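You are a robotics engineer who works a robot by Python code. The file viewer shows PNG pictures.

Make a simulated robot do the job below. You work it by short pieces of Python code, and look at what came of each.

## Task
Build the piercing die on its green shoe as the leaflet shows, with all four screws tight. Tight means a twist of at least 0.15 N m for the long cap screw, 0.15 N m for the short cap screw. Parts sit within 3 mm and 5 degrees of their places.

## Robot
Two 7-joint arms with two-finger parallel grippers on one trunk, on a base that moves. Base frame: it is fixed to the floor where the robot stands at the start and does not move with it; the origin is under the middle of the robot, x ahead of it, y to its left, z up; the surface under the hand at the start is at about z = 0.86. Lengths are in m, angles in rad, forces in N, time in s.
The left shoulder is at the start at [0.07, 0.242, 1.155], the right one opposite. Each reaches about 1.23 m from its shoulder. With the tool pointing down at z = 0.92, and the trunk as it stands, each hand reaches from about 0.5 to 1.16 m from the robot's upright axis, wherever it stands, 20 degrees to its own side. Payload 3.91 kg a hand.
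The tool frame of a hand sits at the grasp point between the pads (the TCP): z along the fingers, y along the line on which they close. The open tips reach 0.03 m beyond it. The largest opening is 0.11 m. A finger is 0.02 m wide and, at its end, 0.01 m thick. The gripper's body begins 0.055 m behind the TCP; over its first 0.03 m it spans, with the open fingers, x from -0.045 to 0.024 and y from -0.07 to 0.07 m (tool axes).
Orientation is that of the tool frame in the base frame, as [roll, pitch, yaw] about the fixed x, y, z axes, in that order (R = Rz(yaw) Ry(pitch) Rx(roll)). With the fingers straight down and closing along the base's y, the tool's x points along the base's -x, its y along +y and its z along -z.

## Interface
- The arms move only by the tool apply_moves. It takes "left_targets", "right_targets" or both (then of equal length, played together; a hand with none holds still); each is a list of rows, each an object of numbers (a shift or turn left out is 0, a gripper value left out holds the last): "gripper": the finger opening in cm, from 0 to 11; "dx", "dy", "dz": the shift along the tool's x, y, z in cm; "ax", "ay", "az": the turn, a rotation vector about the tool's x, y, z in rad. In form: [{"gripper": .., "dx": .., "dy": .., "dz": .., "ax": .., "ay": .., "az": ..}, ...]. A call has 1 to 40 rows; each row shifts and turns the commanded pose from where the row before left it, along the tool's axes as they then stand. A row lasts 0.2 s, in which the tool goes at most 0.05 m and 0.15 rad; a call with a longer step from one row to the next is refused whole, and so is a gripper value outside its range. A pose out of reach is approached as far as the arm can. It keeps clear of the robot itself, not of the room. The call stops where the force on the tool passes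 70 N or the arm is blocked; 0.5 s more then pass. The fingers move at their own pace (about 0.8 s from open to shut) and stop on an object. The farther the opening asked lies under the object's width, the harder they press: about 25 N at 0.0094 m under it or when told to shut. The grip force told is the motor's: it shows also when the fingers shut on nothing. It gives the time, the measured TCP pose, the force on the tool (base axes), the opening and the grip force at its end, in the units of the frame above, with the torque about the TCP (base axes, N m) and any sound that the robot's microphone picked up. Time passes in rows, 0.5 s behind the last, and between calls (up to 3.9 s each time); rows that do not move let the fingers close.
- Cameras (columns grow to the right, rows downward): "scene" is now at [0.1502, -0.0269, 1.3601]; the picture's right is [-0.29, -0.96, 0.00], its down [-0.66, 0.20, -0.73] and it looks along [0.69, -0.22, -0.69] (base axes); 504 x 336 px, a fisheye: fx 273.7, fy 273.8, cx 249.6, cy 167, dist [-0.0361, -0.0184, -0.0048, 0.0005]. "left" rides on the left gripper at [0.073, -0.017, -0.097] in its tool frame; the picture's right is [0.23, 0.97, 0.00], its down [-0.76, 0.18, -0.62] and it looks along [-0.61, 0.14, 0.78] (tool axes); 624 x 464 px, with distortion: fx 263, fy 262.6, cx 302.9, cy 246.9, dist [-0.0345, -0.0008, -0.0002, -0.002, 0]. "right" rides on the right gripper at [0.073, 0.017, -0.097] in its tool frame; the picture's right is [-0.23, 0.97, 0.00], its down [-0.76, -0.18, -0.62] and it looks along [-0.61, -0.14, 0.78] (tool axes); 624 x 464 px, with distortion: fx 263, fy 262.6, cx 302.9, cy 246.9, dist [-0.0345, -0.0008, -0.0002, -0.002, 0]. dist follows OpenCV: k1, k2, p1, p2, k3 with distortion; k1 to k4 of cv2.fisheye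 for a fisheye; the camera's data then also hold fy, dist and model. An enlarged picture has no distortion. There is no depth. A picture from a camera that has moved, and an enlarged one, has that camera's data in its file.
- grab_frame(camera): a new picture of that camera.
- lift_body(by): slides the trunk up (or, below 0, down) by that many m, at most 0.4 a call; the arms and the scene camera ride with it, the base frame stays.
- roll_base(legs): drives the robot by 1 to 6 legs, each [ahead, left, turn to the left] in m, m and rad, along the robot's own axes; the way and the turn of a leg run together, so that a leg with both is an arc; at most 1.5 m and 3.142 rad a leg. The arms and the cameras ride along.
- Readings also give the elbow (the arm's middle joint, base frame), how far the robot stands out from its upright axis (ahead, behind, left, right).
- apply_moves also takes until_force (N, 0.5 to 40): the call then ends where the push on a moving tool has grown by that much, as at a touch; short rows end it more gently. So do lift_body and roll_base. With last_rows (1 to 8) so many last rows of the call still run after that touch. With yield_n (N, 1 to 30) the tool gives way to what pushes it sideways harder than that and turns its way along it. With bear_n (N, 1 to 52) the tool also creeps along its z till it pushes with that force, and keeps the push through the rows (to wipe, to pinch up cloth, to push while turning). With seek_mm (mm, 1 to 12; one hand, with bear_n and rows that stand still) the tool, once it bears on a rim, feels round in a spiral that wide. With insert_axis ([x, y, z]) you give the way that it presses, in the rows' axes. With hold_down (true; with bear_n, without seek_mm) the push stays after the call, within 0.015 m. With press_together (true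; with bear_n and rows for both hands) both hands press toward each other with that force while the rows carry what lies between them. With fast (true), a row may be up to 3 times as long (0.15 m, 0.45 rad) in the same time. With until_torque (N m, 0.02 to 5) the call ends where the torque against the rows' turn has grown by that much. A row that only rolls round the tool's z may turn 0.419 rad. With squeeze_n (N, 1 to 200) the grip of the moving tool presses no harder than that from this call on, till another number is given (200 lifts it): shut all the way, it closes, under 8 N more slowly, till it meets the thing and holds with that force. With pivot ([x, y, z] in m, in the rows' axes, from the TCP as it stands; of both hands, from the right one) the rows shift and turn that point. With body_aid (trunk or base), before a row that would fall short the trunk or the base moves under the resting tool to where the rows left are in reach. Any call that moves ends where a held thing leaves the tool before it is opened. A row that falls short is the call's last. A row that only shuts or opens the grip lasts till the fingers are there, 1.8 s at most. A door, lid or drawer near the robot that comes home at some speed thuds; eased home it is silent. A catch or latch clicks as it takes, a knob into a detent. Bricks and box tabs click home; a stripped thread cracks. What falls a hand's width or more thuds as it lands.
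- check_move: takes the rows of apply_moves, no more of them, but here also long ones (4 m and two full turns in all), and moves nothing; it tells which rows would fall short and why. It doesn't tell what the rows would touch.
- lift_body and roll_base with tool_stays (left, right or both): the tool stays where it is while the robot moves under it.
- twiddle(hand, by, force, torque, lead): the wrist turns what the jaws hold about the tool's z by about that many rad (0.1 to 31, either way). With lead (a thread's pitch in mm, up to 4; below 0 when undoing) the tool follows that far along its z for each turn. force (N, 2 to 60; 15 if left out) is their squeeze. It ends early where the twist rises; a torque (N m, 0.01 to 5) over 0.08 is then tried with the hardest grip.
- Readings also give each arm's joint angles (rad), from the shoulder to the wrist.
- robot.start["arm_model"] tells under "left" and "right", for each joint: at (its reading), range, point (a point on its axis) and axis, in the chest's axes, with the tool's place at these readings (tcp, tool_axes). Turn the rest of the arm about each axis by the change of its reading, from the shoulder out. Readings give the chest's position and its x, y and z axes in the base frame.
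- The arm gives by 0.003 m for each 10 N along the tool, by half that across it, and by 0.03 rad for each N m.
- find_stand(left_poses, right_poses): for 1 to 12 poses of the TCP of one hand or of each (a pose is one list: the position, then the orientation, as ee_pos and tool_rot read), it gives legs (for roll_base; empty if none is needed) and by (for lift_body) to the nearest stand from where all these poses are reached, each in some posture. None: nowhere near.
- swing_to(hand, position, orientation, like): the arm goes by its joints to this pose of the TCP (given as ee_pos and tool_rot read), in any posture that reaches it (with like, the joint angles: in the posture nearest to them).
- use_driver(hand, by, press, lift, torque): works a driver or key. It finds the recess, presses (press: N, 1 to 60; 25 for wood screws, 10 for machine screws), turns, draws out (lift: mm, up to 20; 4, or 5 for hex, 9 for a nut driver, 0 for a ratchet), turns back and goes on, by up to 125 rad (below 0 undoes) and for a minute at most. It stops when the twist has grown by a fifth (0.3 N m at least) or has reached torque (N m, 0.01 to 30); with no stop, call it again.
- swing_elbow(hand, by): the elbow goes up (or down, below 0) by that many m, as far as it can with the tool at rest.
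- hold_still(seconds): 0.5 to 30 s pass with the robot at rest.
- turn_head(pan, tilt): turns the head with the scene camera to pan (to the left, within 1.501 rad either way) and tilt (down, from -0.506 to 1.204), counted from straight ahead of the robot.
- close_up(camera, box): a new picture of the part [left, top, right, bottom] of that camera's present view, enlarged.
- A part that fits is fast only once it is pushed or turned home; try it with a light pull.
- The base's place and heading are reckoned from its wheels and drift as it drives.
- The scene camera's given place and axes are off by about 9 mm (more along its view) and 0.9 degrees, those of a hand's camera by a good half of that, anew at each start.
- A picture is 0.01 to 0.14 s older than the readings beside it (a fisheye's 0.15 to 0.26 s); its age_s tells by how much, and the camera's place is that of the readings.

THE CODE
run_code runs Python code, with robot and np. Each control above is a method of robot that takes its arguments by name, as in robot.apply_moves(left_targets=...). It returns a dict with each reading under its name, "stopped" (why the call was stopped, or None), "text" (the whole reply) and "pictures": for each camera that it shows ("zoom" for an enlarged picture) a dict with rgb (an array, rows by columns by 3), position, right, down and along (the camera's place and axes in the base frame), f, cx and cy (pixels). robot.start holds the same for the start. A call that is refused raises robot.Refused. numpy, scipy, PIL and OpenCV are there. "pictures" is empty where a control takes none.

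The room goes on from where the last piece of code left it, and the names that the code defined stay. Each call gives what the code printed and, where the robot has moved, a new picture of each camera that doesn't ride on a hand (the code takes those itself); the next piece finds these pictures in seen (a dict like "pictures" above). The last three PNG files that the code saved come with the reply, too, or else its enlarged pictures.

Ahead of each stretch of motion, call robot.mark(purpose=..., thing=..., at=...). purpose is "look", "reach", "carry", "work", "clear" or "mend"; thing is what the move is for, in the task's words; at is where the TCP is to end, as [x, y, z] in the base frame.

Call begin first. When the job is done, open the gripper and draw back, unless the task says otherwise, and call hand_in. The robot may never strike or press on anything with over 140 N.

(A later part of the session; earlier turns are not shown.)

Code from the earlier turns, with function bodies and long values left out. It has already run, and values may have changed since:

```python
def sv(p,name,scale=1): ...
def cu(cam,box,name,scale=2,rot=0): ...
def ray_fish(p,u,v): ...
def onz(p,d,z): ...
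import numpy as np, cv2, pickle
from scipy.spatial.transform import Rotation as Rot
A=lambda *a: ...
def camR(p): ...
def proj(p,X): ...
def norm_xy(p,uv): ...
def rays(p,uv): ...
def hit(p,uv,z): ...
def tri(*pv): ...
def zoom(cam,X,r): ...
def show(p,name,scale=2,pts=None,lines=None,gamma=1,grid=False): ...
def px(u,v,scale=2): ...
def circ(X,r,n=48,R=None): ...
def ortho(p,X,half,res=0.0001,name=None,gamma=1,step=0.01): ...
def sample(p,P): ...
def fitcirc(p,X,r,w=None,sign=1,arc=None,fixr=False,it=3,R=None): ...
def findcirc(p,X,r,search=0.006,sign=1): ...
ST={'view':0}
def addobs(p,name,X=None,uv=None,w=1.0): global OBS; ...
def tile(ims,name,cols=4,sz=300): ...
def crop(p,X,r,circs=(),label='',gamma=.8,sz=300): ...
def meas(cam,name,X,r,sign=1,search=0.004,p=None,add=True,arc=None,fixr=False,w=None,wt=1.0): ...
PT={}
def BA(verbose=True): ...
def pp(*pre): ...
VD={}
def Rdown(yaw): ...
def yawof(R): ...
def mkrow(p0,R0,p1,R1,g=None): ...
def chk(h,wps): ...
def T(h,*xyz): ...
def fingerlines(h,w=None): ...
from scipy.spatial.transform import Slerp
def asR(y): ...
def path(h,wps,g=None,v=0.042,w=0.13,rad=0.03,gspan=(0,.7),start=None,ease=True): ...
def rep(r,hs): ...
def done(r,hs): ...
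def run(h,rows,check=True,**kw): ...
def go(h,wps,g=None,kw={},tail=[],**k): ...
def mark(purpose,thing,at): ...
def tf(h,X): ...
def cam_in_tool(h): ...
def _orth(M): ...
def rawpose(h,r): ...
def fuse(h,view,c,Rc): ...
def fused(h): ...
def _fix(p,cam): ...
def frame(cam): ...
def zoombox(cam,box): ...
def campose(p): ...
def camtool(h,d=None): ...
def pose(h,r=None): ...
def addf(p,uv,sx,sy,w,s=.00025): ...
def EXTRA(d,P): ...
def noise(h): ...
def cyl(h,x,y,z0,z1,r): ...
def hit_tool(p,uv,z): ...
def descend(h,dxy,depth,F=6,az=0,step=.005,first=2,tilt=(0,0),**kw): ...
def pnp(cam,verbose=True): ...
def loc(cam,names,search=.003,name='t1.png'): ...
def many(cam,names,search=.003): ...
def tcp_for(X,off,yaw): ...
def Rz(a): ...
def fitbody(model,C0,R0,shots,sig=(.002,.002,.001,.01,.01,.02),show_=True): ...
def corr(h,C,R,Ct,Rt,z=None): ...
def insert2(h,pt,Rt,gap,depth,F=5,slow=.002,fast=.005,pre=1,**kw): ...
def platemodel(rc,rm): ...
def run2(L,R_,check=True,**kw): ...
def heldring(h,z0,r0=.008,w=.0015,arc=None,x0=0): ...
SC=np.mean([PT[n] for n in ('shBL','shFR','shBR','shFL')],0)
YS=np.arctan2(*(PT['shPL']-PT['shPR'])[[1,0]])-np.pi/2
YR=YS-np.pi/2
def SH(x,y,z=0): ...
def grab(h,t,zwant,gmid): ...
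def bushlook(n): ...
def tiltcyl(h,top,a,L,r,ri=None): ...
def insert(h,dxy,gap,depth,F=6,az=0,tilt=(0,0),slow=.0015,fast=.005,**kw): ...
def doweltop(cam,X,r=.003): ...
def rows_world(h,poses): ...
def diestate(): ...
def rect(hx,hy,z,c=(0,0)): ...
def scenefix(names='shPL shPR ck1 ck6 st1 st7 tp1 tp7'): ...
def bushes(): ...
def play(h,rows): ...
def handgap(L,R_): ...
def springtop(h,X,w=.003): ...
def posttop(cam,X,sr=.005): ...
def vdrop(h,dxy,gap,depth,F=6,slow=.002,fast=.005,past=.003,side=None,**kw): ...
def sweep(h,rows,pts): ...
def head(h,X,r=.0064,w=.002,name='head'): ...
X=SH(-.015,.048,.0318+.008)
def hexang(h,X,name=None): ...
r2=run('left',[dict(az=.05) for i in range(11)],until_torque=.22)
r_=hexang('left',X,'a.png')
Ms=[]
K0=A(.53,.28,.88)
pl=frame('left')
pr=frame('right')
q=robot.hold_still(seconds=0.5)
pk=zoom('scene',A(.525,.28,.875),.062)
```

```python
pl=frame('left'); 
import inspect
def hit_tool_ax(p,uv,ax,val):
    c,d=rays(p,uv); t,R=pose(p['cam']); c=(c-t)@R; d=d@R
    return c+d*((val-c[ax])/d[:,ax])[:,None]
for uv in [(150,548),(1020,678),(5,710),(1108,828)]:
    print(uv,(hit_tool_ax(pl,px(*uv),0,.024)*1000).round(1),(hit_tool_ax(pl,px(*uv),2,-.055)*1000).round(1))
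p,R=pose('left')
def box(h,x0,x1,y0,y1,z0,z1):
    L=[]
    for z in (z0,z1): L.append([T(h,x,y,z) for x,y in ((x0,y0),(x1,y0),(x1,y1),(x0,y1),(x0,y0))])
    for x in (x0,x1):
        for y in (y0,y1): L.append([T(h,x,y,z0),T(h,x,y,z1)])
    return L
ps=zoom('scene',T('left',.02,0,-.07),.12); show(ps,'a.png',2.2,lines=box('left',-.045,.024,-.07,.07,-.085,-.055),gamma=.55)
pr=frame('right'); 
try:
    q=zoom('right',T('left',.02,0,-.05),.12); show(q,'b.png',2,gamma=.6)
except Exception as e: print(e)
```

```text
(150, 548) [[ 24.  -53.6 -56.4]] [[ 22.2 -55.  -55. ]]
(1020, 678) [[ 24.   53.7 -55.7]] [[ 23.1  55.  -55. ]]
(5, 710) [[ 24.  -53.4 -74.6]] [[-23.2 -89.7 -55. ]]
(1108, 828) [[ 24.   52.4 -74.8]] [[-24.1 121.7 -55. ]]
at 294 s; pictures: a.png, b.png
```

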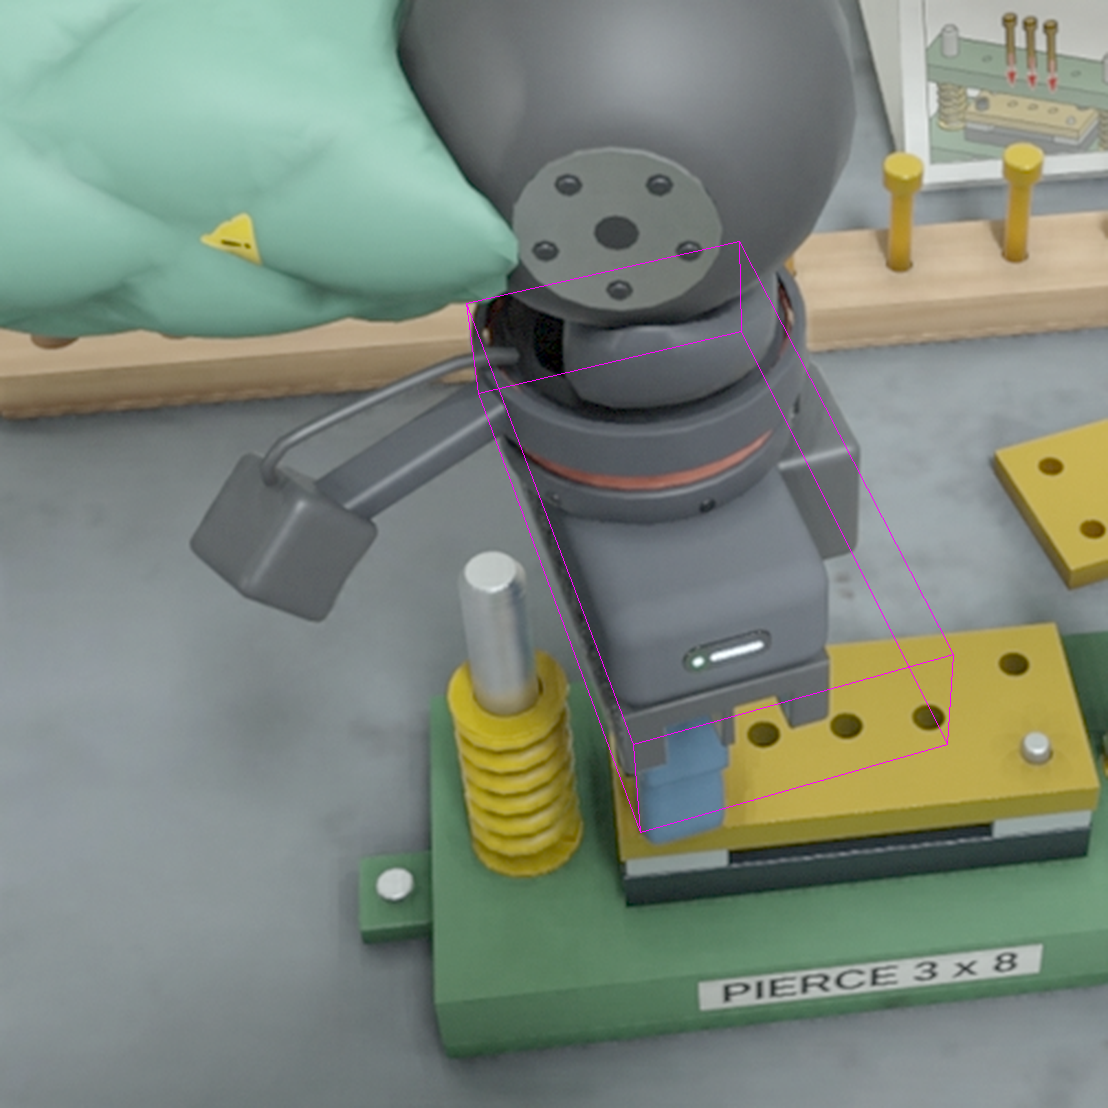

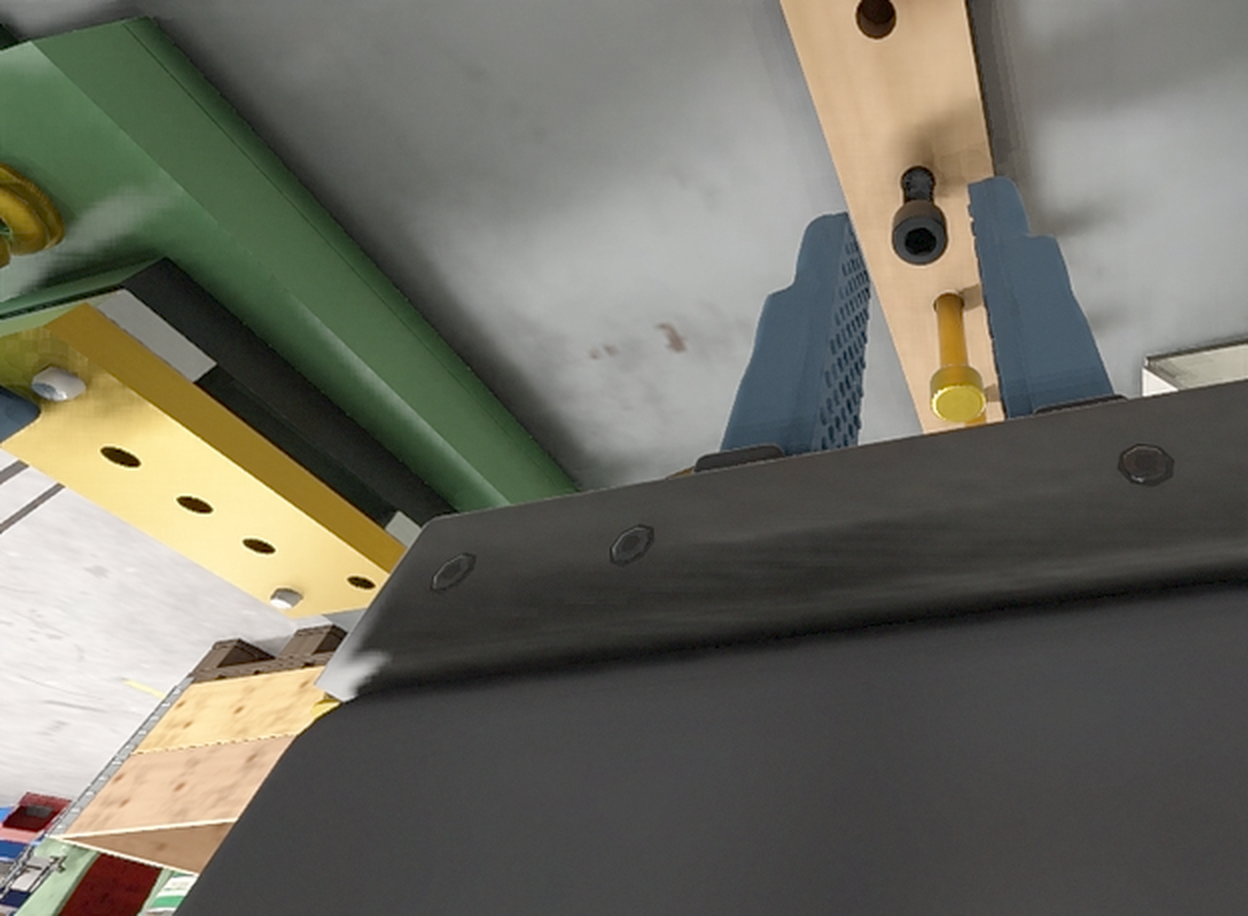

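```python
def boxpts(x0,x1,y0,y1,z0,z1,st=.003):
    g=lambda a,b: np.linspace(a,b,max(2,int(abs(b-a)/st)+1))
    X,Y,Z=np.meshgrid(g(x0,x1),g(y0,y1),g(z0,z1),indexing='ij'); m=np.zeros(X.shape,bool)
    m[[0,-1]]=True; m[:,[0,-1]]=True; m[:,:,[0,-1]]=True
    return np.stack([X[m],Y[m],Z[m]],1)
def cylpts(r,z0,z1):
    t=np.linspace(0,2*np.pi,40); return np.vstack([np.c_[r*np.cos(t),r*np.sin(t),0*t+z] for z in np.linspace(z0,z1,6)])
def handpts(h,w):
    s=-1 if h=='left' else 1; P={}
    P['fing']=np.vstack([boxpts(-.01,.01,a*w/2,a*(w/2+.010),.002,.03) for a in (1,-1)]+[boxpts(-.012,.012,a*w/2,a*(w/2+.018),-.055,.002) for a in (1,-1)])
    P['body']=np.vstack([boxpts(-.024,.024,-.056,.056,-.105,-.055),boxpts(-.045,-.024,-.025,.025,-.11,-.07),cylpts(.037,-.15,-.1),cylpts(.05,-.24,-.15)])
    P['cam']=np.vstack([boxpts(.06,.102,s*.017-.02,s*.017+.02,-.128,-.085),boxpts(.03,.07,s*.012-.008,s*.012+.008,-.13,-.1)])
    return P
def dcyl(P,c,r,z0,z1):
    a=np.hypot(P[:,0]-c[0],P[:,1]-c[1])-r; b=np.maximum(P[:,2]-z1,z0-P[:,2])
    return np.minimum(np.maximum(a,b),0)+np.hypot(np.maximum(a,0),np.maximum(b,0))
def dbox(P,hx,hy,z0,z1):
    q=np.c_[abs(P[:,0])-hx,abs(P[:,1])-hy,np.maximum(P[:,2]-z1,z0-P[:,2])]
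    return np.linalg.norm(np.maximum(q,0),axis=1)+np.minimum(q.max(1),0)
def shoedist(Pw,stage=0):
    P=(Pw-SC)@Rz(YS); D={}
    for s,n in ((1,'L'),(-1,'R')):
        D['post'+n]=dcyl(P,(0,s*.087),.008,0,.105); D['spr'+n]=dcyl(P,(0,s*.087),.0155,0,.06)
    D['strip']=dbox(P,.028,.062,0,.036); D['shoe']=dbox(P,.06,.12,-.03,0); D['table']=P[:,2]+.0285
    if stage>=1: D['top']=dbox(P,.028,.111,.06,.078)
    if stage>=2: D['shp']=dbox(P,.028,.061,.078,.096); D['shank']=dcyl(P,(0,0),.013,.09,.135)
    k=min(D,key=lambda k:D[k].min()); return D[k].min(),k
def keyR(az):   # key axes (short leg, long leg, normal) with the short leg down and the lever at base azimuth az
    ex=A(0,0,-1.); ey=A(np.cos(az),np.sin(az),0); return np.c_[ex,ey,np.cross(ex,ey)]
def toolinkey(tilt,s=.052,d=.026):
    z=A(np.sin(tilt),0,-np.cos(tilt)); x=A(0,-1.,0); return A(0,s,0)-d*z,np.c_[x,np.cross(z,x),z]
def keypose(head_top,az,gap,tilt=np.pi/6,s=.052,d=.026,Ls=.032):
    K=keyR(az); t,R=toolinkey(tilt,s,d); return head_top+A(0,0,gap+Ls)+K@t,K@R
HP=handpts('left',.006)
for nm,Xh in (('FL',SH(-.015,.048,.0398)),('BR',SH(.015,-.048,.0398))):
    print(nm)
    for a in range(60,330,10):
        p,R=keypose(Xh,np.radians(a)+YS,-.004)
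        o={k:shoedist(p+v@R.T) for k,v in HP.items()}
        lev=Xh+A(0,0,.028)+np.outer(np.linspace(0,.092,30),keyR(np.radians(a)+YS)[:,1]); dl=shoedist(lev)
        print(a,' '.join('%s %5.1f %-6s'%(k,v[0]*1e3,v[1]) for k,v in o.items()),'lever %.1f'%(dl[0]*1e3-3.5))
```

```text
FL
60 fing  -7.3 postL  body  60.7 strip  cam  55.7 postR  lever -5.0
70 fing  -7.8 postL  body  54.8 postL  cam  72.9 strip  lever -10.6
80 fing  -7.0 postL  body  48.6 postL  cam  82.5 strip  lever -3.5
90 fing  -7.0 postL  body  42.5 postL  cam  87.0 postL  lever 3.5
100 fing  -3.8 postL  body  36.8 postL  cam  80.0 postL  lever 6.4
110 fing   0.5 postL  body  31.7 postL  cam  73.0 postL  lever 10.8
120 fing   1.6 sprL   body  27.4 postL  cam  66.3 postL  lever 15.2
130 fing   5.2 sprL   body  24.7 postL  cam  60.3 postL  lever 19.0
140 fing  11.9 sprL   body  24.5 postL  cam  55.3 postL  lever 21.8
150 fing  18.9 sprL   body  26.9 postL  cam  51.7 postL  lever 23.4
160 fing  26.0 sprL   body  31.4 postL  cam  49.9 postL  lever 23.9
170 fing  33.0 sprL   body  37.3 postL  cam  50.2 postL  lever 23.9
180 fing  34.4 strip  body  44.0 postL  cam  52.0 postL  lever 23.9
190 fing  34.3 strip  body  51.0 postL  cam  55.0 postL  lever 23.9
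200 fing  33.2 strip  body  57.9 postL  cam  58.9 postL  lever 23.9
210 fing  31.0 strip  body  64.6 postL  cam  63.9 postL  lever 23.9
220 fing  28.1 strip  body  71.0 postL  cam  69.6 postL  lever 23.9
230 fing  24.7 strip  body  76.8 postL  cam  76.0 postL  lever 23.9
240 fing  21.4 strip  body  80.6 shoe   cam  82.8 postL  lever 23.9
250 fing  19.0 strip  body  82.5 shoe   cam  89.9 postL  lever 23.9
260 fing  18.5 strip  body  82.3 shoe   cam  96.9 postL  lever 23.9
270 fing  18.5 strip  body  80.0 shoe   cam 103.8 postL  lever 23.9
280 fing  18.5 strip  body  71.1 shoe   cam 110.2 postL  lever 23.9
290 fing  18.5 strip  body  53.4 postR  cam 112.0 strip  lever 23.9
300 fing  18.5 strip  body  33.4 postR  cam 105.8 strip  lever 23.9
310 fing  18.5 strip  body  12.7 postR  cam  92.5 postR  lever 23.9
320 fing  18.5 strip  body  -6.7 postR  cam  72.8 postR  lever 23.9
BR
60 fing  21.4 strip  body  80.6 shoe   cam  82.8 postR  lever 23.9
70 fing  19.0 strip  body  82.5 shoe   cam  89.9 postR  lever 23.9
80 fing  18.5 strip  body  82.3 shoe   cam  96.9 postR  lever 23.9
90 fing  18.5 strip  body  80.0 shoe   cam 103.8 postR  lever 23.9
100 fing  18.5 strip  body  71.1 shoe   cam 110.2 postR  lever 23.9
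110 fing  18.5 strip  body  53.4 postL  cam 112.0 strip  lever 23.9
120 fing  18.5 strip  body  33.4 postL  cam 105.8 strip  lever 23.9
130 fing  18.5 strip  body  12.7 postL  cam  92.5 postL  lever 23.9
140 fing  18.5 strip  body  -6.7 postL  cam  72.8 postL  lever 23.9
150 fing  18.5 strip  body  -4.7 postL  cam  52.0 postL  lever 23.9
160 fing  18.5 strip  body  -6.9 postL  cam  31.5 postL  lever 23.9
170 fing  18.5 strip  body  -6.8 postL  cam  14.4 postL  lever 23.2
180 fing  18.5 strip  body   5.0 postL  cam  11.3 postL  lever 21.3
190 fing  18.5 strip  body  23.9 strip  cam  -3.0 postL  lever 18.3
200 fing  17.0 sprR   body  29.2 strip  cam  -4.5 postL  lever 14.3
210 fing  10.9 postR  body  38.5 strip  cam  -3.4 postL  lever 9.8
220 fing   3.6 postR  body  47.9 strip  cam  17.3 postL  lever 5.7
230 fing  -3.6 postR  body  55.5 strip  cam  36.4 postL  lever 2.2
240 fing  -7.3 postR  body  60.7 strip  cam  55.7 postL  lever -5.0
250 fing  -7.8 postR  body  54.8 postR  cam  72.9 strip  lever -10.6
260 fing  -7.0 postR  body  48.6 postR  cam  82.5 strip  lever -3.5
270 fing  -7.0 postR  body  42.5 postR  cam  87.0 postR  lever 3.5
280 fing  -3.8 postR  body  36.8 postR  cam  80.0 postR  lever 6.4
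290 fing   0.5 postR  body  31.7 postR  cam  73.0 postR  lever 10.8
300 fing   1.6 sprR   body  27.4 postR  cam  66.3 postR  lever 15.2
310 fing   5.2 sprR   body  24.7 postR  cam  60.3 postR  lever 19.0
320 fing  11.9 sprR   body  24.5 postR  cam  55.3 postR  lever 21.8
at 294 s; pictures: none, as the robot has not moved
```

```python
loc('right','rk1 rk2 ssC1 ssC2 ssC3 ssBR')
Xh2=head('right',A(.7298,-.1715,.911)); print(Xh2)
p,R=pose('right'); print(p,R[:,2],yawof(R))
pk=zoom('scene',A(.525,.295,.872),.066); a,xs,ys=ortho(pk,A(.525,.295,.871),(.04,.066),res=.0001,name='b.png',gamma=.7)
# reach checks
for nm,Xh,azs in (('BR',SH(.015,-.048,.0398),(60,90,120)),('FL',SH(-.015,.048,.0398),(159,))):
    for a in azs:
        pk_,Rk_=keypose(Xh,np.radians(a)+YS,-.004)
        c=chk('left',[(A(.49,-.107,1.05),-1.54),(A(.5,.1,1.05),0),(A(.5,.28,.95),1.316),(A(.55,.1,1.05),Rk_),(pk_,Rk_)])
        print(nm,a,c['text'][:300])
```

```text
rk1 unseen;  rk2 d=9.36 e=0.018 [-0.64 -0.78];  ssC1 d=8.84 e=0.017 [ 1.09 -0.77];  ssC2 d=8.83 e=0.018 [ 1.19 -0.63];  ssC3 d=8.84 e=0.019 [ 1.19 -0.55];  ssBR d=8.46 e=0.022 [ 1.13 -0.38];
pnp right [ 0.39 -0.26 -1.07  0.17 -1.26  0.61] res mm {'rk2': 0.03, 'ssC1': 0.03, 'ssC2': 0.04, 'ssC3': 0.04, 'ssBR': 0.05}
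right  head     [ 0.7299 -0.1715  0.911 ] d=13.01 e=0.023 vs PT 
right  head     [ 0.7299 -0.1715  0.911 ] d=13.00 e=0.023 vs PT 
[ 0.7299 -0.1715  0.911 ]
[ 0.7288 -0.1721  0.9373] [ 0.0003  0.0034 -1.    ] -1.7623000710443346
BR 60 left hand would fall short: row 5 (row 5: the arm would meet the other arm; short by 0.194 m and 0.0 rad; the last pose is in reach with the trunk moved by -0.2 m; with body_aid the robot looks for a place from which the rows are in reach)
BR 90 left hand would fall short: row 5 (row 5: the arm would meet the other arm; short by 0.106 m and 0.0 rad; the last pose is in reach with the trunk moved by -0.2 m; with body_aid the robot looks for a place from which the rows are in reach)
BR 120 every row is in reach
FL 159 every row is in reach
at 294 s; pictures: scene, t1.png, b.png
```

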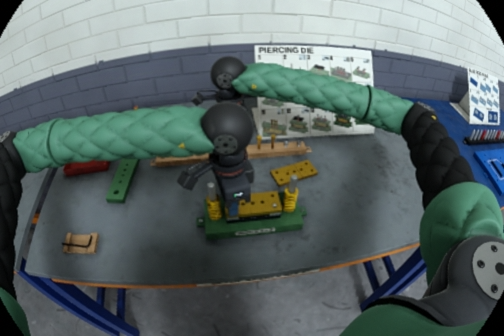

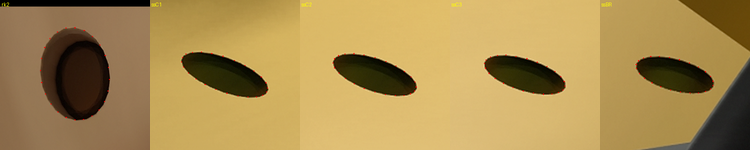

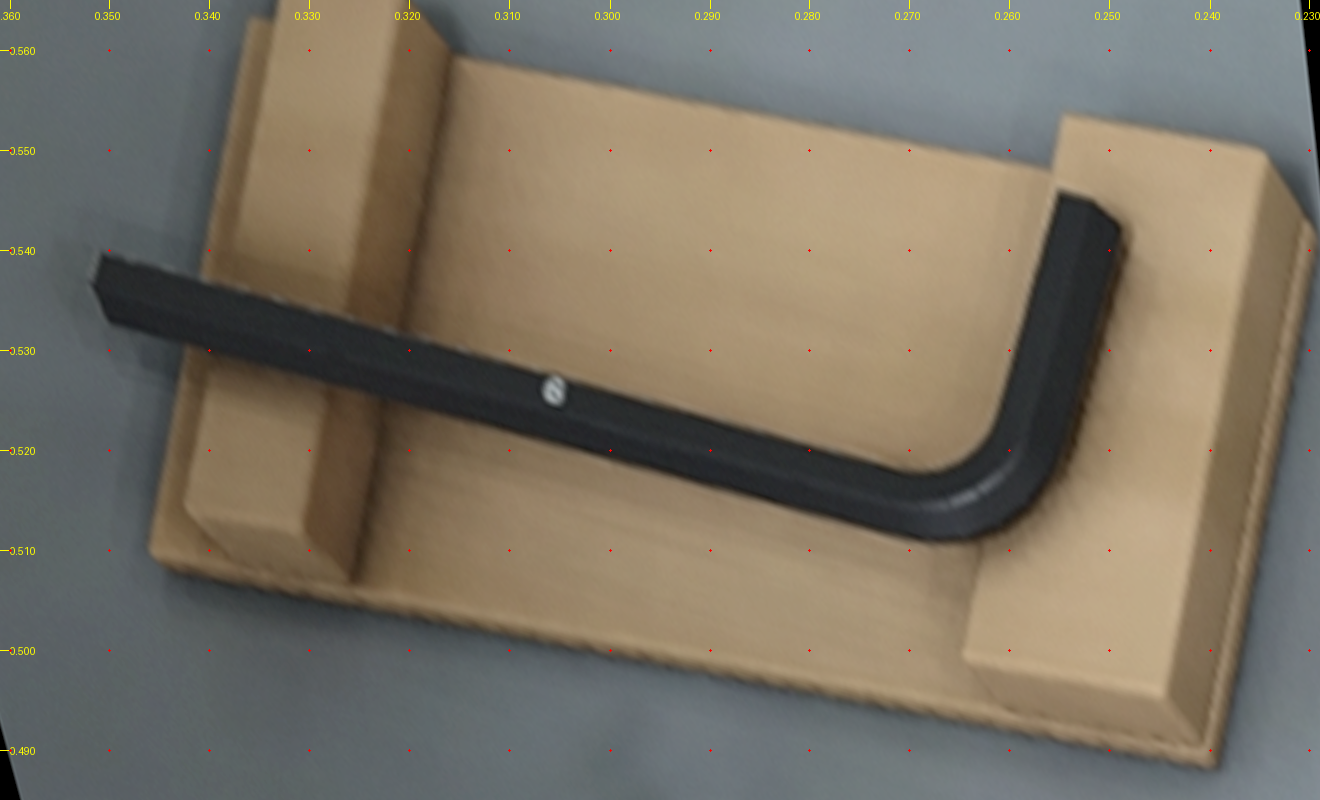

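```python
KC=A(.5125,.2606,.871); KY=-0.261
def keygrasp(KC,KY,tilt=np.pi/6,s=.050,d=.026):
    t,R=toolinkey(tilt,s,d); return KC+Rz(KY)@t,Rz(KY)@R
pg,Rg=keygrasp(KC,KY); ph=pg-Rg[:,2]*.03
pR,RR=pose('right'); gR=A(.7299,-.1715,.9343)
BRh=SH(.015,-.048,.0318); hov=BRh+A(.0002,.0002,.0713+.004)
Rrows1=[mkrow(pR,RR,gR,Rdown(YR),1.7),dict(gripper=0.)]
Lrows1=[dict(gripper=2.0),dict(gripper=2.0)]
pL,RL=pose('left')
Lrows=path('left',[(pL+A(0,0,.04),None),(pL+A(-.003,.003,.095),-1.3),(A(.48,.10,1.04),.1),(ph-Rg[:,2]*.05,Rg),(ph,Rg)],g=1.2,gspan=(.5,1),rad=[.01,.03,.08,.03])
Rrows=path('right',[(gR+A(0,0,.035),None),(gR+A(-.01,0,.085),None),(hov+A(.03,0,.02),YR),(hov,YR)],start=(gR,Rdown(YR)),rad=[.01,.03,.015])
Rrows=[dict(dz=0)]*3+Rrows
print(len(Lrows),len(Rrows)); print(np.round(handgap(Lrows,Rrows),3))
HL=np.vstack(list(handpts('left',.02).values()))
print([round(shoedist(p_+HL@R_.T)[0]*1e3) for p_,R_ in play('left',Lrows)])
c=robot.check_move(left_targets=Lrows); print(c['text'][:300])
```

```text
27 12
[0.086 0.088 0.096 0.1   0.106 0.099 0.082 0.066 0.054 0.041 0.041 0.052 0.068 0.086 0.103 0.125 0.15  0.174 0.198 0.222 0.246 0.269 0.284 0.299 0.314 0.324
 0.324 0.323]
[-4, 9, 14, 13, 20, 22, 24, 35, 44, 55, 69, 85, 102, 118, 135, 142, 136, 129, 121, 113, 105, 97, 89, 82, 74, 60, 35, 25]
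left hand would fall short: row 18, 19, 20, 21, 22, 24 (row 18: joint 4 at its end (1 is at the shoulder); short by 0.016 m and 0.087 rad; the last pose is in reach with the trunk moved by 0.1 m; with body_aid the robot looks for a place from which the rows are in reach)
at 294 s; pictures: scene
```

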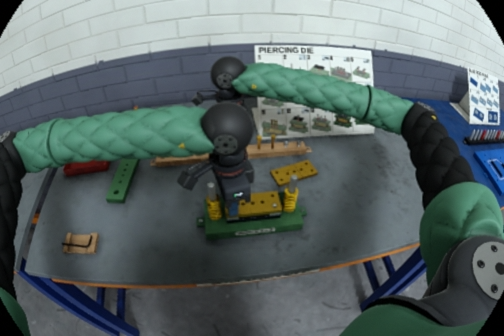

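```python
def slerpR(Ra,Rb,t): return Slerp([0,1],Rot.from_matrix([Ra,Rb]))(t).as_matrix()
Rmid=slerpR(Rdown(1.0),Rg,.45)
for back in (.02,):
    ph=pg-Rg[:,2]*back
    Lrows=path('left',[(pL+A(0,0,.04),None),(pL+A(-.003,.003,.095),-1.3),(A(.52,.10,1.04),0.),(ph+A(.01,-.02,.045),Rmid),(ph,Rg)],g=1.2,gspan=(.5,1),rad=[.01,.03,.08,.03])
    c=robot.check_move(left_targets=Lrows+[dict(dz=back*100)]); print(len(Lrows),c['text'][:400])
print(pg,ph)
print({k:v for k,v in c.items() if k not in('text','pictures')})
```

```text
26 left hand would fall short: row 24, 25, 26 (row 24: joint 4 at its end (1 is at the shoulder); short by 0.012 m and 0.087 rad; the last pose is in reach with the trunk moved by 0.05 m; with body_aid the robot looks for a place from which the rows are in reach)
[0.5128 0.3123 0.8935] [0.5032 0.3148 0.9108]
{'stopped': None, 'left hand would fall short': 'row 24, 25, 26 (row 24: joint 4 at its end (1 is at the shoulder); short by 0.012 m and 0.087 rad; the last pose is in reach with the trunk moved by 0.05 m; with body_aid the robot looks for a place from which the rows are in reach)'}
at 294 s; pictures: scene
```

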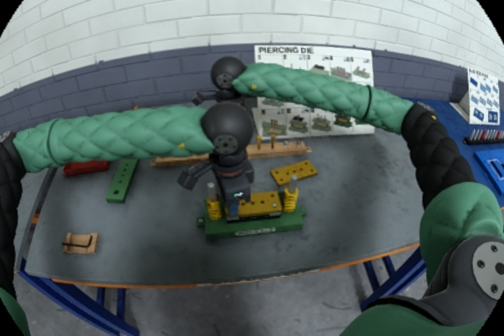

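```python
def chk2(Lw,Rw,dz=0):
    out={}
    n=max(len(Lw),len(Rw))
    for h,wps in (('left',Lw),('right',Rw)):
        p,R=pose(h); rows=[]
        for q,y in wps:
            q=np.array(q,float)-A(0,0,dz); R1=asR(y); rows.append(mkrow(p,R,q,R1)); p,R=q,R1
        rows+=[dict(dz=0)]*(n-len(rows)); out[h+'_targets']=rows
    return robot.check_move(**out)['text']
dz=.09
Rw=[(A(.70,-.40,1.05),YR)]
pre=[(A(.49,-.107,1.05),-1.54),(A(.52,.1,1.05),0),(pg-Rg[:,2]*.04,Rg),(pg,Rg),(pg+A(0,0,.04),Rg),(A(.55,.2,1.03),1.3)]
print('key',chk2(pre,Rw,dz)[:300])
for nm,Xh,azs in (('BR',SH(.015,-.048,.0398),(40,55,70,90,125)),('FL',SH(-.015,.048,.0398),(145,159,219)),('SL',SH(0,.048,.104),(90,120,150,180,210)),('SR',SH(0,-.048,.104),(130,150,180,210))):
    for a in azs:
        pk_,Rk_=keypose(Xh,np.radians(a)+YS,-.004)
        print(nm,a,chk2(pre+[(pk_+A(0,0,.09),Rk_),(pk_,Rk_)],Rw,dz)[:200])
```

```text
key left hand would fall short: row 3 (row 3: joint 4 at its end (1 is at the shoulder); short by 0.05 m and 0.279 rad; another posture of the arm reaches the last pose; with body_aid the robot looks for a place from which the rows are in reach)
BR 40 left hand would fall short: row 3, 7, 8 (row 3: joint 4 at its end (1 is at the shoulder); short by 0.05 m and 0.279 rad; the last pose is in reach with the trunk moved by 0.15 m; with body_aid the ro
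BR 55 left hand would fall short: row 3 (row 3: joint 4 at its end (1 is at the shoulder); short by 0.05 m and 0.279 rad; the last pose is in reach with the trunk moved by 0.15 m; with body_aid the robot lo
BR 70 left hand would fall short: row 3 (row 3: joint 4 at its end (1 is at the shoulder); short by 0.05 m and 0.279 rad; the last pose is in reach with the trunk moved by 0.15 m; with body_aid the robot lo
BR 90 left hand would fall short: row 3 (row 3: joint 4 at its end (1 is at the shoulder); short by 0.05 m and 0.279 rad; the last pose is in reach with the trunk moved by 0.15 m; with body_aid the robot lo
BR 125 left hand would fall short: row 3 (row 3: joint 4 at its end (1 is at the shoulder); short by 0.05 m and 0.279 rad; another posture of the arm reaches the last pose; with body_aid the robot looks for 
FL 145 left hand would fall short: row 3 (row 3: joint 4 at its end (1 is at the shoulder); short by 0.05 m and 0.279 rad; another posture of the arm reaches the last pose; with body_aid the robot looks for 
FL 159 left hand would fall short: row 3 (row 3: joint 4 at its end (1 is at the shoulder); short by 0.05 m and 0.279 rad; another posture of the arm reaches the last pose; with body_aid the robot looks for 
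FL 219 left hand would fall short: row 3, 7, 8 (row 3: joint 4 at its end (1 is at the shoulder); short by 0.05 m and 0.279 rad; another posture of the arm reaches the last pose; with body_aid the robot look
SL 90 left hand would fall short: row 3 (row 3: joint 4 at its end (1 is at the shoulder); short by 0.05 m and 0.279 rad; another posture of the arm reaches the last pose; with body_aid the robot looks for 
SL 120 left hand would fall short: row 3 (row 3: joint 4 at its end (1 is at the shoulder); short by 0.05 m and 0.279 rad; another posture of the arm reaches the last pose; with body_aid the robot looks for 
SL 150 left hand would fall short: row 3 (row 3: joint 4 at its end (1 is at the shoulder); short by 0.05 m and 0.279 rad; another posture of the arm reaches the last pose; with body_aid the robot looks for 
SL 180 left hand would fall short: row 3 (row 3: joint 4 at its end (1 is at the shoulder); short by 0.05 m and 0.279 rad; another posture of the arm reaches the last pose; with body_aid the robot looks for 
SL 210 left hand would fall short: row 3, 7 (row 3: joint 4 at its end (1 is at the shoulder); short by 0.05 m and 0.279 rad; another posture of the arm reaches the last pose; with body_aid the robot looks f
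SR 130 left hand would fall short: row 3 (row 3: joint 4 at its end (1 is at the shoulder); short by 0.05 m and 0.279 rad; another posture of the arm reaches the last pose; with body_aid the robot looks for 
SR 150 left hand would fall short: row 3 (row 3: joint 4 at its end (1 is at the shoulder); short by 0.05 m and 0.279 rad; another posture of the arm reaches the last pose; with body_aid the robot looks for 
SR 180 left hand would fall short: row 3 (row 3: joint 4 at its end (1 is at the shoulder); short by 0.05 m and 0.279 rad; another posture of the arm reaches the last pose; with body_aid the robot looks for 
SR 210 left hand would fall short: row 3 (row 3: joint 4 at its end (1 is at the shoulder); short by 0.05 m and 0.279 rad; another posture of the arm reaches the last pose; with body_aid the robot looks for
at 294 s; pictures: scene
```

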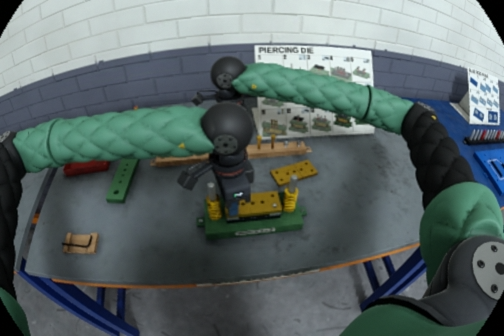

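```python
AM=robot.start['arm_model']
def fk(h,q):
    m=AM[h]; Rr=np.eye(3); t=np.zeros(3); pts=[]
    for i in range(7):
        ax=np.array(m['axis'][i]); P=np.array(m['point'][i]); pts.append(Rr@P+t)
        Ri=Rot.from_rotvec(ax/np.linalg.norm(ax)*(q[i]-m['at'][i])).as_matrix()
        t=Rr@(P-Ri@P)+t; Rr=Rr@Ri
    return Rr@np.array(m['tcp'])+t,Rr@np.array(m['tool_axes']).T,np.array(pts)
q=list(AM['left']['at']); 
for q4 in (2.2,2.4,2.513):
    q[3]=q4; _,_,P=fk('left',q); print(q4,np.linalg.norm(P[5]-P[1]))
sh=A(.072,.24,1.192)
for dz in (0,.09,.15,.2):
    print(dz,[round(np.linalg.norm(pg-Rg[:,2]*(.19+b)-sh-A(0,0,dz)),3) for b in (0,.02,.04)], round(np.linalg.norm(pg+A(0,0,.04)-Rg[:,2]*.19-sh-A(0,0,dz)),3))
for dz in (.09,.12,.15):
    ph=pg-Rg[:,2]*.02
    D=A(0,0,dz)
    Lr=path('left',[(pL+A(0,0,.01),None),(A(.52,.10,1.04)-D,0.),(ph+A(.01,-.02,.045)-D,Rmid),(ph-D,Rg),(pg-D,Rg),(pg+A(0,0,.04)-D,Rg)],rad=[.01,.08,.03,0,0])
    print(dz,len(Lr),robot.check_move(left_targets=Lr)['text'][:300])
```

```text
2.2 0.5392613250678115
2.4 0.4478185693165294
2.513 0.39420094285511514
0 [np.float64(0.386), np.float64(0.372), np.float64(0.359)] 0.374
0.09 [np.float64(0.426), np.float64(0.41), np.float64(0.394)] 0.406
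0.15 [np.float64(0.46), np.float64(0.443), np.float64(0.426)] 0.437
0.2 [np.float64(0.493), np.float64(0.475), np.float64(0.457)] 0.466
0.09 27 every row is in reach
0.12 27 every row is in reach
0.15 27 every row is in reach
at 294 s; pictures: scene
```

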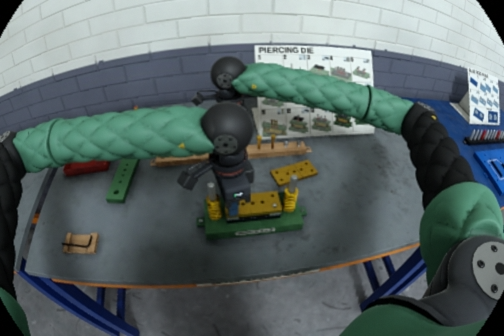

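```python
mark('reach','long cap screw (second)',gR)
r=run2(Lrows1,Rrows1)
o=heldring('right',.0233,r0=.0065,w=.0015); print(o)
show(zoom('right',T('right',0,0,.03),.03),'a.png',1.2,gamma=.7)
```

```text
L p=[ 0.4916 -0.107   0.9515] yaw=-1.5496 lean=(0.0046,-0.0009) F=[0.1, -0.3, 0.2] M=[0.01, -0.03, -0.02] w=0.0195 gf=0.0 q=[ 1.46  0.33 -1.57  2.2  -1.69  1.6  -2.82]
R p=[ 0.7281 -0.172   0.9351] yaw=-1.7616 lean=(-0.0020,0.0034) F=[-0.5, 0.6, 2.6] M=[0.01, -0.02, -0.01] w=0.0123 gf=24.9 q=[ 1.27  0.78 -1.3   1.93 -1.76  1.69 -0.27]
  t=294.5 stopped=None {"left joints allow a turn about the tool's z of": [0.175, -5.934], "right joints allow a turn about the tool's z of": [3.316, -2.618]}
held ring in tool [ 0.69 -0.12 23.3 ] d=12.23 e=0.087
(array([ 0.0007, -0.0001,  0.0233]), np.float64(0.006113196143021209))
at 295 s; pictures: scene, a.png
```

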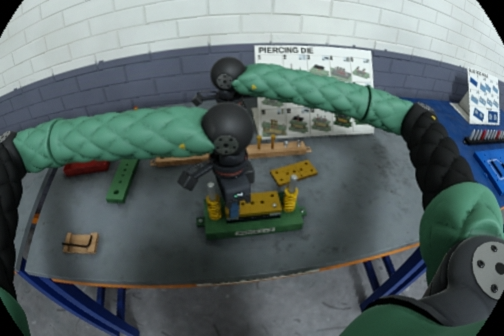

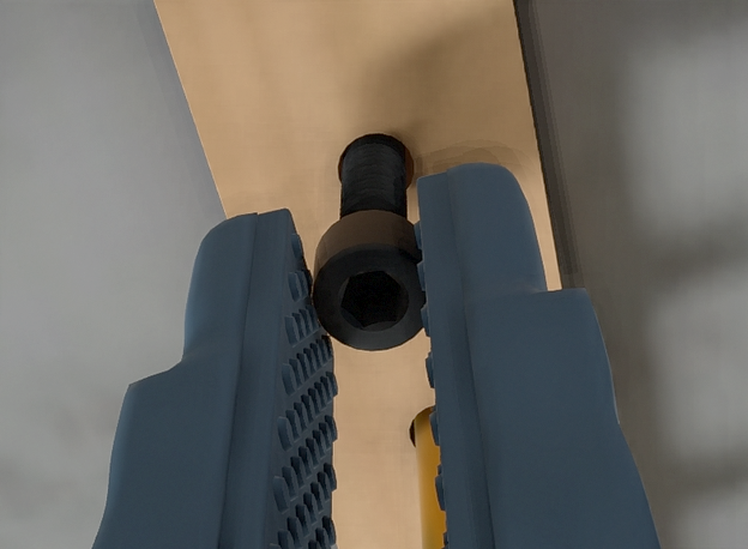

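```python
mark('carry','long cap screw (second)',gR+A(0,0,.1))
r=done(robot.lift_body(by=.10),['left','right'])
print(r['chest position'])
show(zoom('right',T('right',0,0,.045),.04),'a.png',1.5,gamma=.6,lines=cyl('right',.0,0,.0243,.0323,.0065)+cyl('right',0,0,.0323,.0723,.004))
```

```text
L p=[ 0.4928 -0.1069  1.0506] yaw=-1.5496 lean=(0.0046,-0.0009) F=[-0.6, 0.0, -0.1] M=[0.0, 0.0, 0.01] w=0.0195 gf=0.0 q=[ 1.46  0.33 -1.57  2.2  -1.68  1.61 -2.82]
R p=[ 0.7307 -0.1707  1.0336] yaw=-1.7616 lean=(-0.0020,0.0034) F=[0.0, 0.3, -0.5] M=[-0.01, 0.01, 0.01] w=0.0123 gf=25.0 q=[ 1.28  0.78 -1.31  1.93 -1.76  1.69 -0.27]
  t=296.3 stopped=None {}
[0.0136, -0.0026, 1.2867]
at 296 s; pictures: scene, a.png
```

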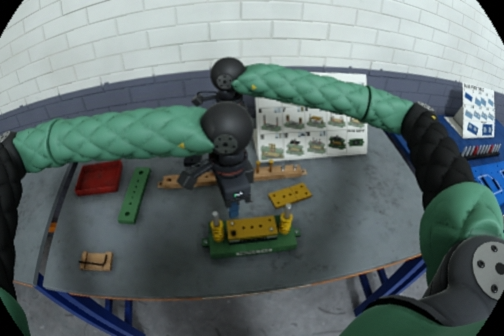

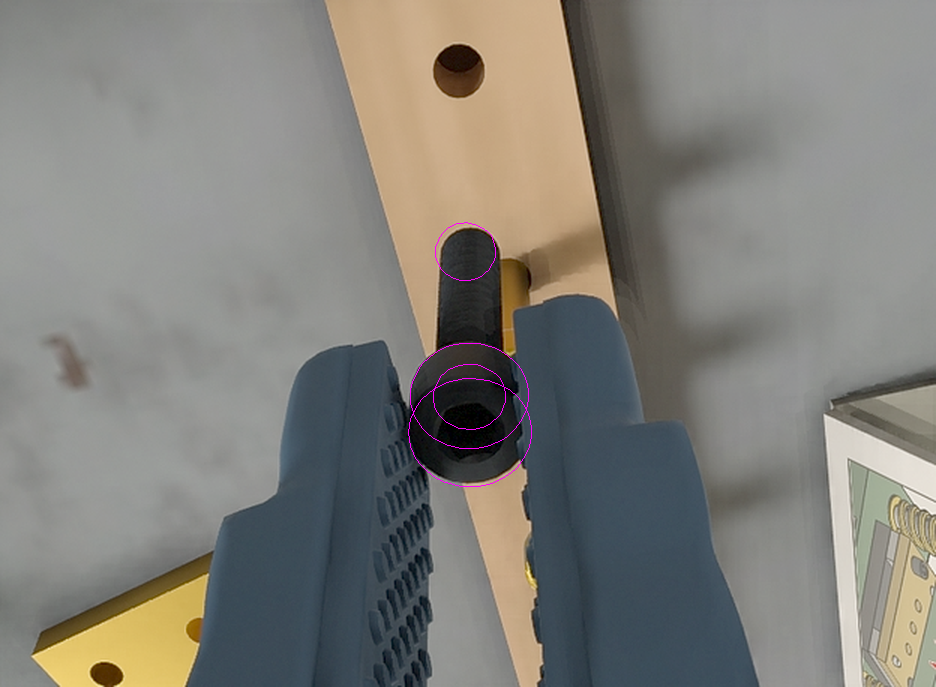

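```python
pL,RL=pose('left'); pR,RR=pose('right')
ph=pg-Rg[:,2]*.022
Lrows=path('left',[(A(.52,.10,1.045),-.1),(ph+A(.01,-.02,.045),Rmid),(ph,Rg)],g=1.2,gspan=(.3,1),rad=[.08,.03])
hov=tcp_for(BRh+A(.0002,.0002,.005),A(-.0003,.0004,.0723),YR); print(hov)
Rrows=path('right',[(hov+A(.035,.003,.022),YR),(hov,YR)],rad=[.025])
Rrows=[dict(dz=0)]*4+Rrows
g=handgap(Lrows,Rrows); print(len(Lrows),len(Rrows),np.round(g,3))
HR=np.vstack(list(handpts('right',.013).values())+[cylpts(.004,.03,.073)])
print([round(shoedist(p_+HR@R_.T)[0]*1e3) for p_,R_ in play('right',Rrows)])
print([round(shoedist(p_+HL@R_.T)[0]*1e3) for p_,R_ in play('left',Lrows)])
if min(g)>.02:
    mark('carry','long cap screw (second)',hov)
    r=run2(Lrows,Rrows)
```

```text
[ 0.5035 -0.2074  0.9966]
25 12 [0.088 0.09  0.094 0.099 0.105 0.098 0.086 0.072 0.063 0.065 0.078 0.095 0.115 0.137 0.159 0.18  0.202 0.223 0.243 0.255 0.268 0.281 0.294 0.308 0.318 0.322]
[102, 102, 102, 102, 102, 100, 97, 95, 79, 52, 22, 6, 0]
[32, 28, 27, 26, 31, 38, 49, 63, 78, 95, 113, 130, 147, 140, 133, 124, 115, 105, 96, 87, 78, 67, 53, 35, 23, 18]
L p=[0.5016 0.315  0.9134] yaw=1.3086 lean=(0.4809,-0.1336) F=[0.2, -0.1, -0.2] M=[0.0, -0.02, 0.02] w=0.0117 gf=0.1 q=[ 0.94  1.39 -1.49  2.49 -2.56  1.04 -0.5 ]
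R p=[ 0.5025 -0.2076  0.9949] yaw=-1.7556 lean=(-0.0002,-0.0040) F=[0.5, 0.1, -1.3] M=[-0.01, 0.0, 0.0] w=0.0123 gf=25.5 q=[ 1.13  1.03 -1.34  2.42 -1.84  1.64 -0.03]
  t=302.4 stopped=None {"left joints allow a turn about the tool's z of": [2.618, -3.491], "right joints allow a turn about the tool's z of": [3.142, -2.967]}
at 302 s; pictures: scene
```

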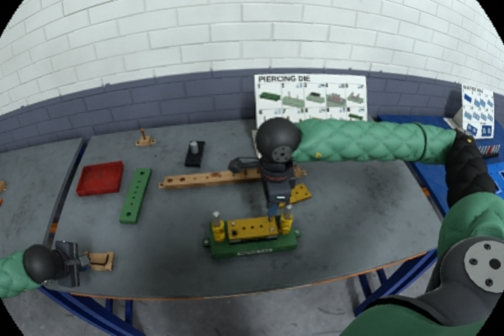

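```python
loc('right','ssC1 ssC2 ssC3 rk2 ck1 ck2 ck6 ck7')
scenefix('ssC2 ssC3 ssC1 tp1 tp7 kh1 rk1')
print('hole in tool',tf('right',PT['ssBR'])*1000, 'nominal',tf('right',BRh)*1000); p,R=pose('right'); print(p,R[:,2])
tipT=A(-.0003,.0004,.0723)
L=cyl('right',tipT[0],tipT[1],.0722,.0723,.004)+cyl('right',0,0,.0243,.0244,.0065)+[circ(PT['ssBR'],.00425)]
show(zoom('right',T('right',0,0,.06),.02),'a.png',2,gamma=.6,lines=L)
show(zoom('scene',T('right',0,0,.055),.035),'b.png',2,gamma=.6,lines=L)
```

```text
ssC1 d=8.91 e=0.016 [0.52 0.4 ];  ssC2 d=8.91 e=0.013 [0.52 0.42];  ssC3 d=8.90 e=0.013 [0.52 0.44];   rk2 unseen;  ck1 d=8.51 e=0.022 [0.24 0.72];  ck2 d=8.48 e=0.017 [0.17 0.81];  ck6 d=8.51 e=0.012 [0.31 0.46];  ck7 d=8.49 e=0.015 [0.32 0.56];
pnp right [-0.28  0.44  0.06 -0.86  0.4  -0.52] res mm {'ssC1': 0.02, 'ssC2': 0.01, 'ssC3': 0.02, 'ck1': 0.02, 'ck2': 0.07, 'ck6': 0.05, 'ck7': 0.02}
pnp scene [-0.02 -0.04  0.    0.07 -0.02  0.03] res mm {'ssC2': 0.02, 'ssC3': 0.03, 'ssC1': 0.03, 'tp1': 0.03, 'tp7': 0.07, 'rk1': 0.12}
hole in tool [ 1.07    1.301  76.8988] nominal [ 0.9692  1.218  76.8962]
[ 0.5022 -0.2084  0.9962] [ 0.0011 -0.0041 -1.    ]
at 302 s; pictures: t1.png, a.png, b.png
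```

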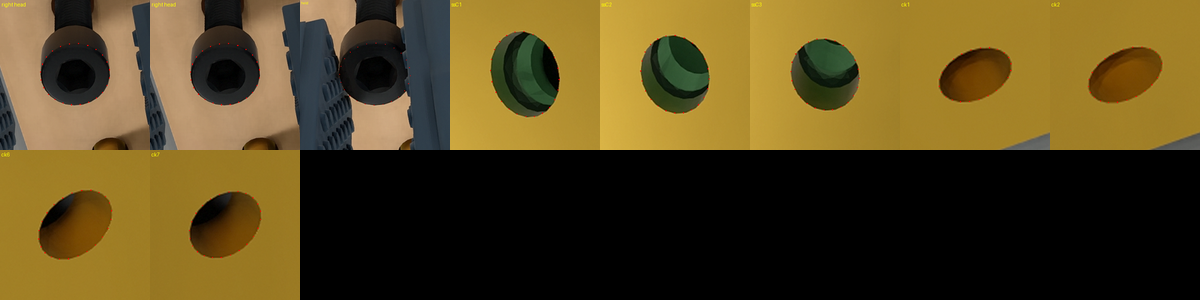

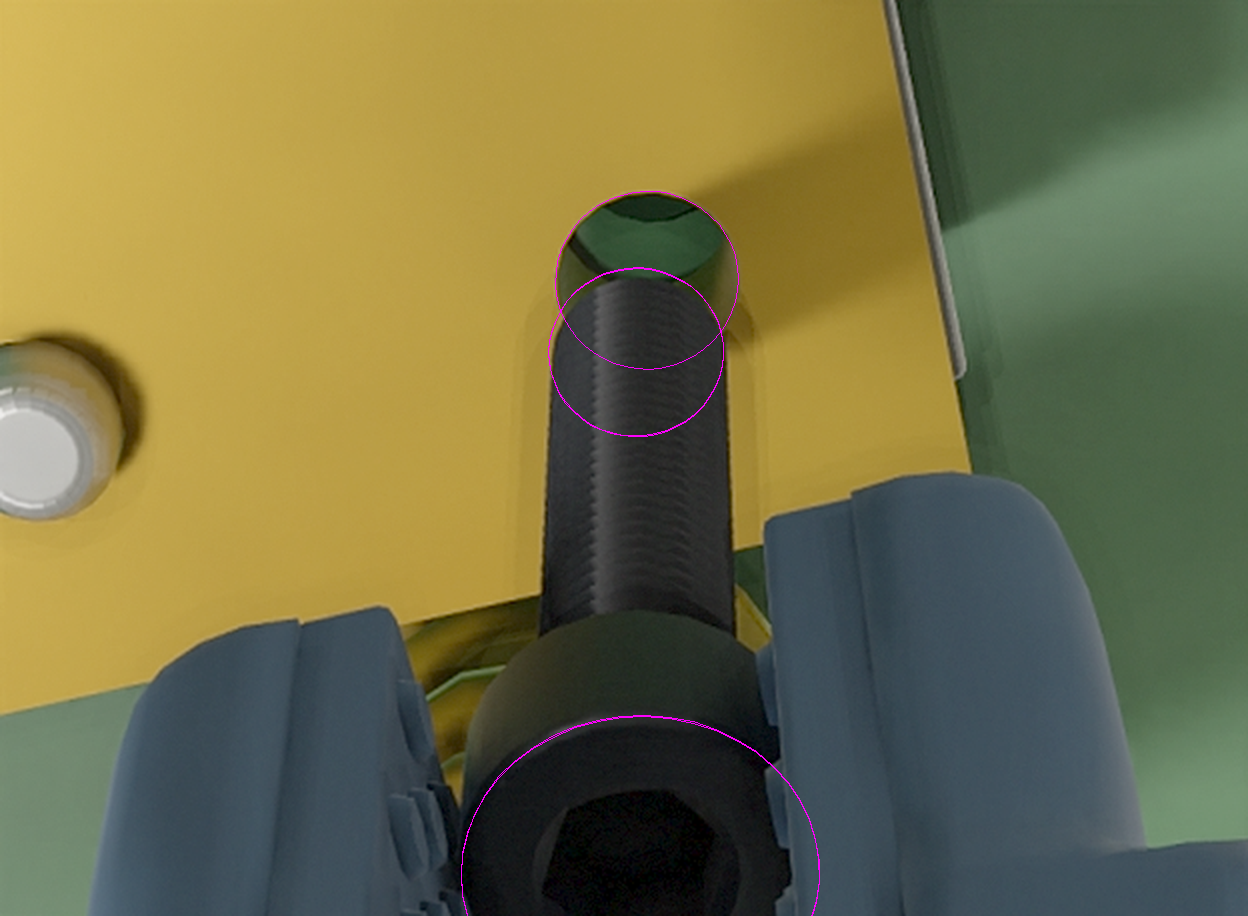

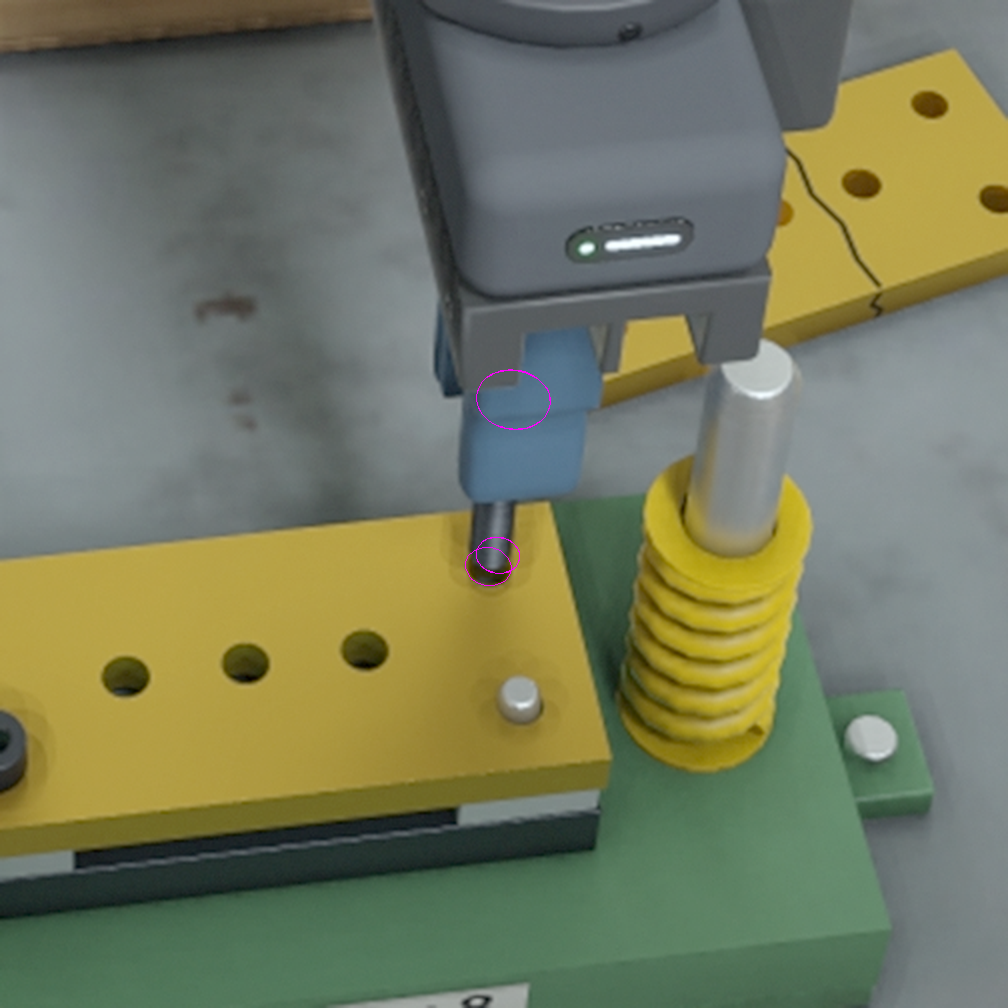

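```python
q=zoom('scene',T('right',0,0,.068),.012)
L=cyl('right',tipT[0],tipT[1],.0722,.0723,.004)+cyl('right',tipT[0],tipT[1],.06,.0601,.004)+[circ(PT['ssBR'],.00425)]
show(q,'b.png',2,gamma=.6,lines=L)
q2=zoom('scene',T('right',0,0,.02),.04); show(q2,'a.png',2,gamma=.6,lines=fingerlines('right'))
print(q['rgb'].shape,q.get('age_s'))
print(VD.get(('scene',ST['view'])), VD.get(('right',ST['view'])))
print(rawpose('right',ST['last'])[0], fused('right')[0], pose('right')[0])
```

```text
(504, 504, 3) 0.21
[-0.     -0.      0.      0.0001 -0.      0.    ] [-0.0003  0.0004  0.0001 -0.0009  0.0004 -0.0005]
[ 0.5025 -0.2076  0.9949] [ 0.5026 -0.2081  0.9959] [ 0.5022 -0.2084  0.9962]
at 302 s; pictures: b.png, a.png
```

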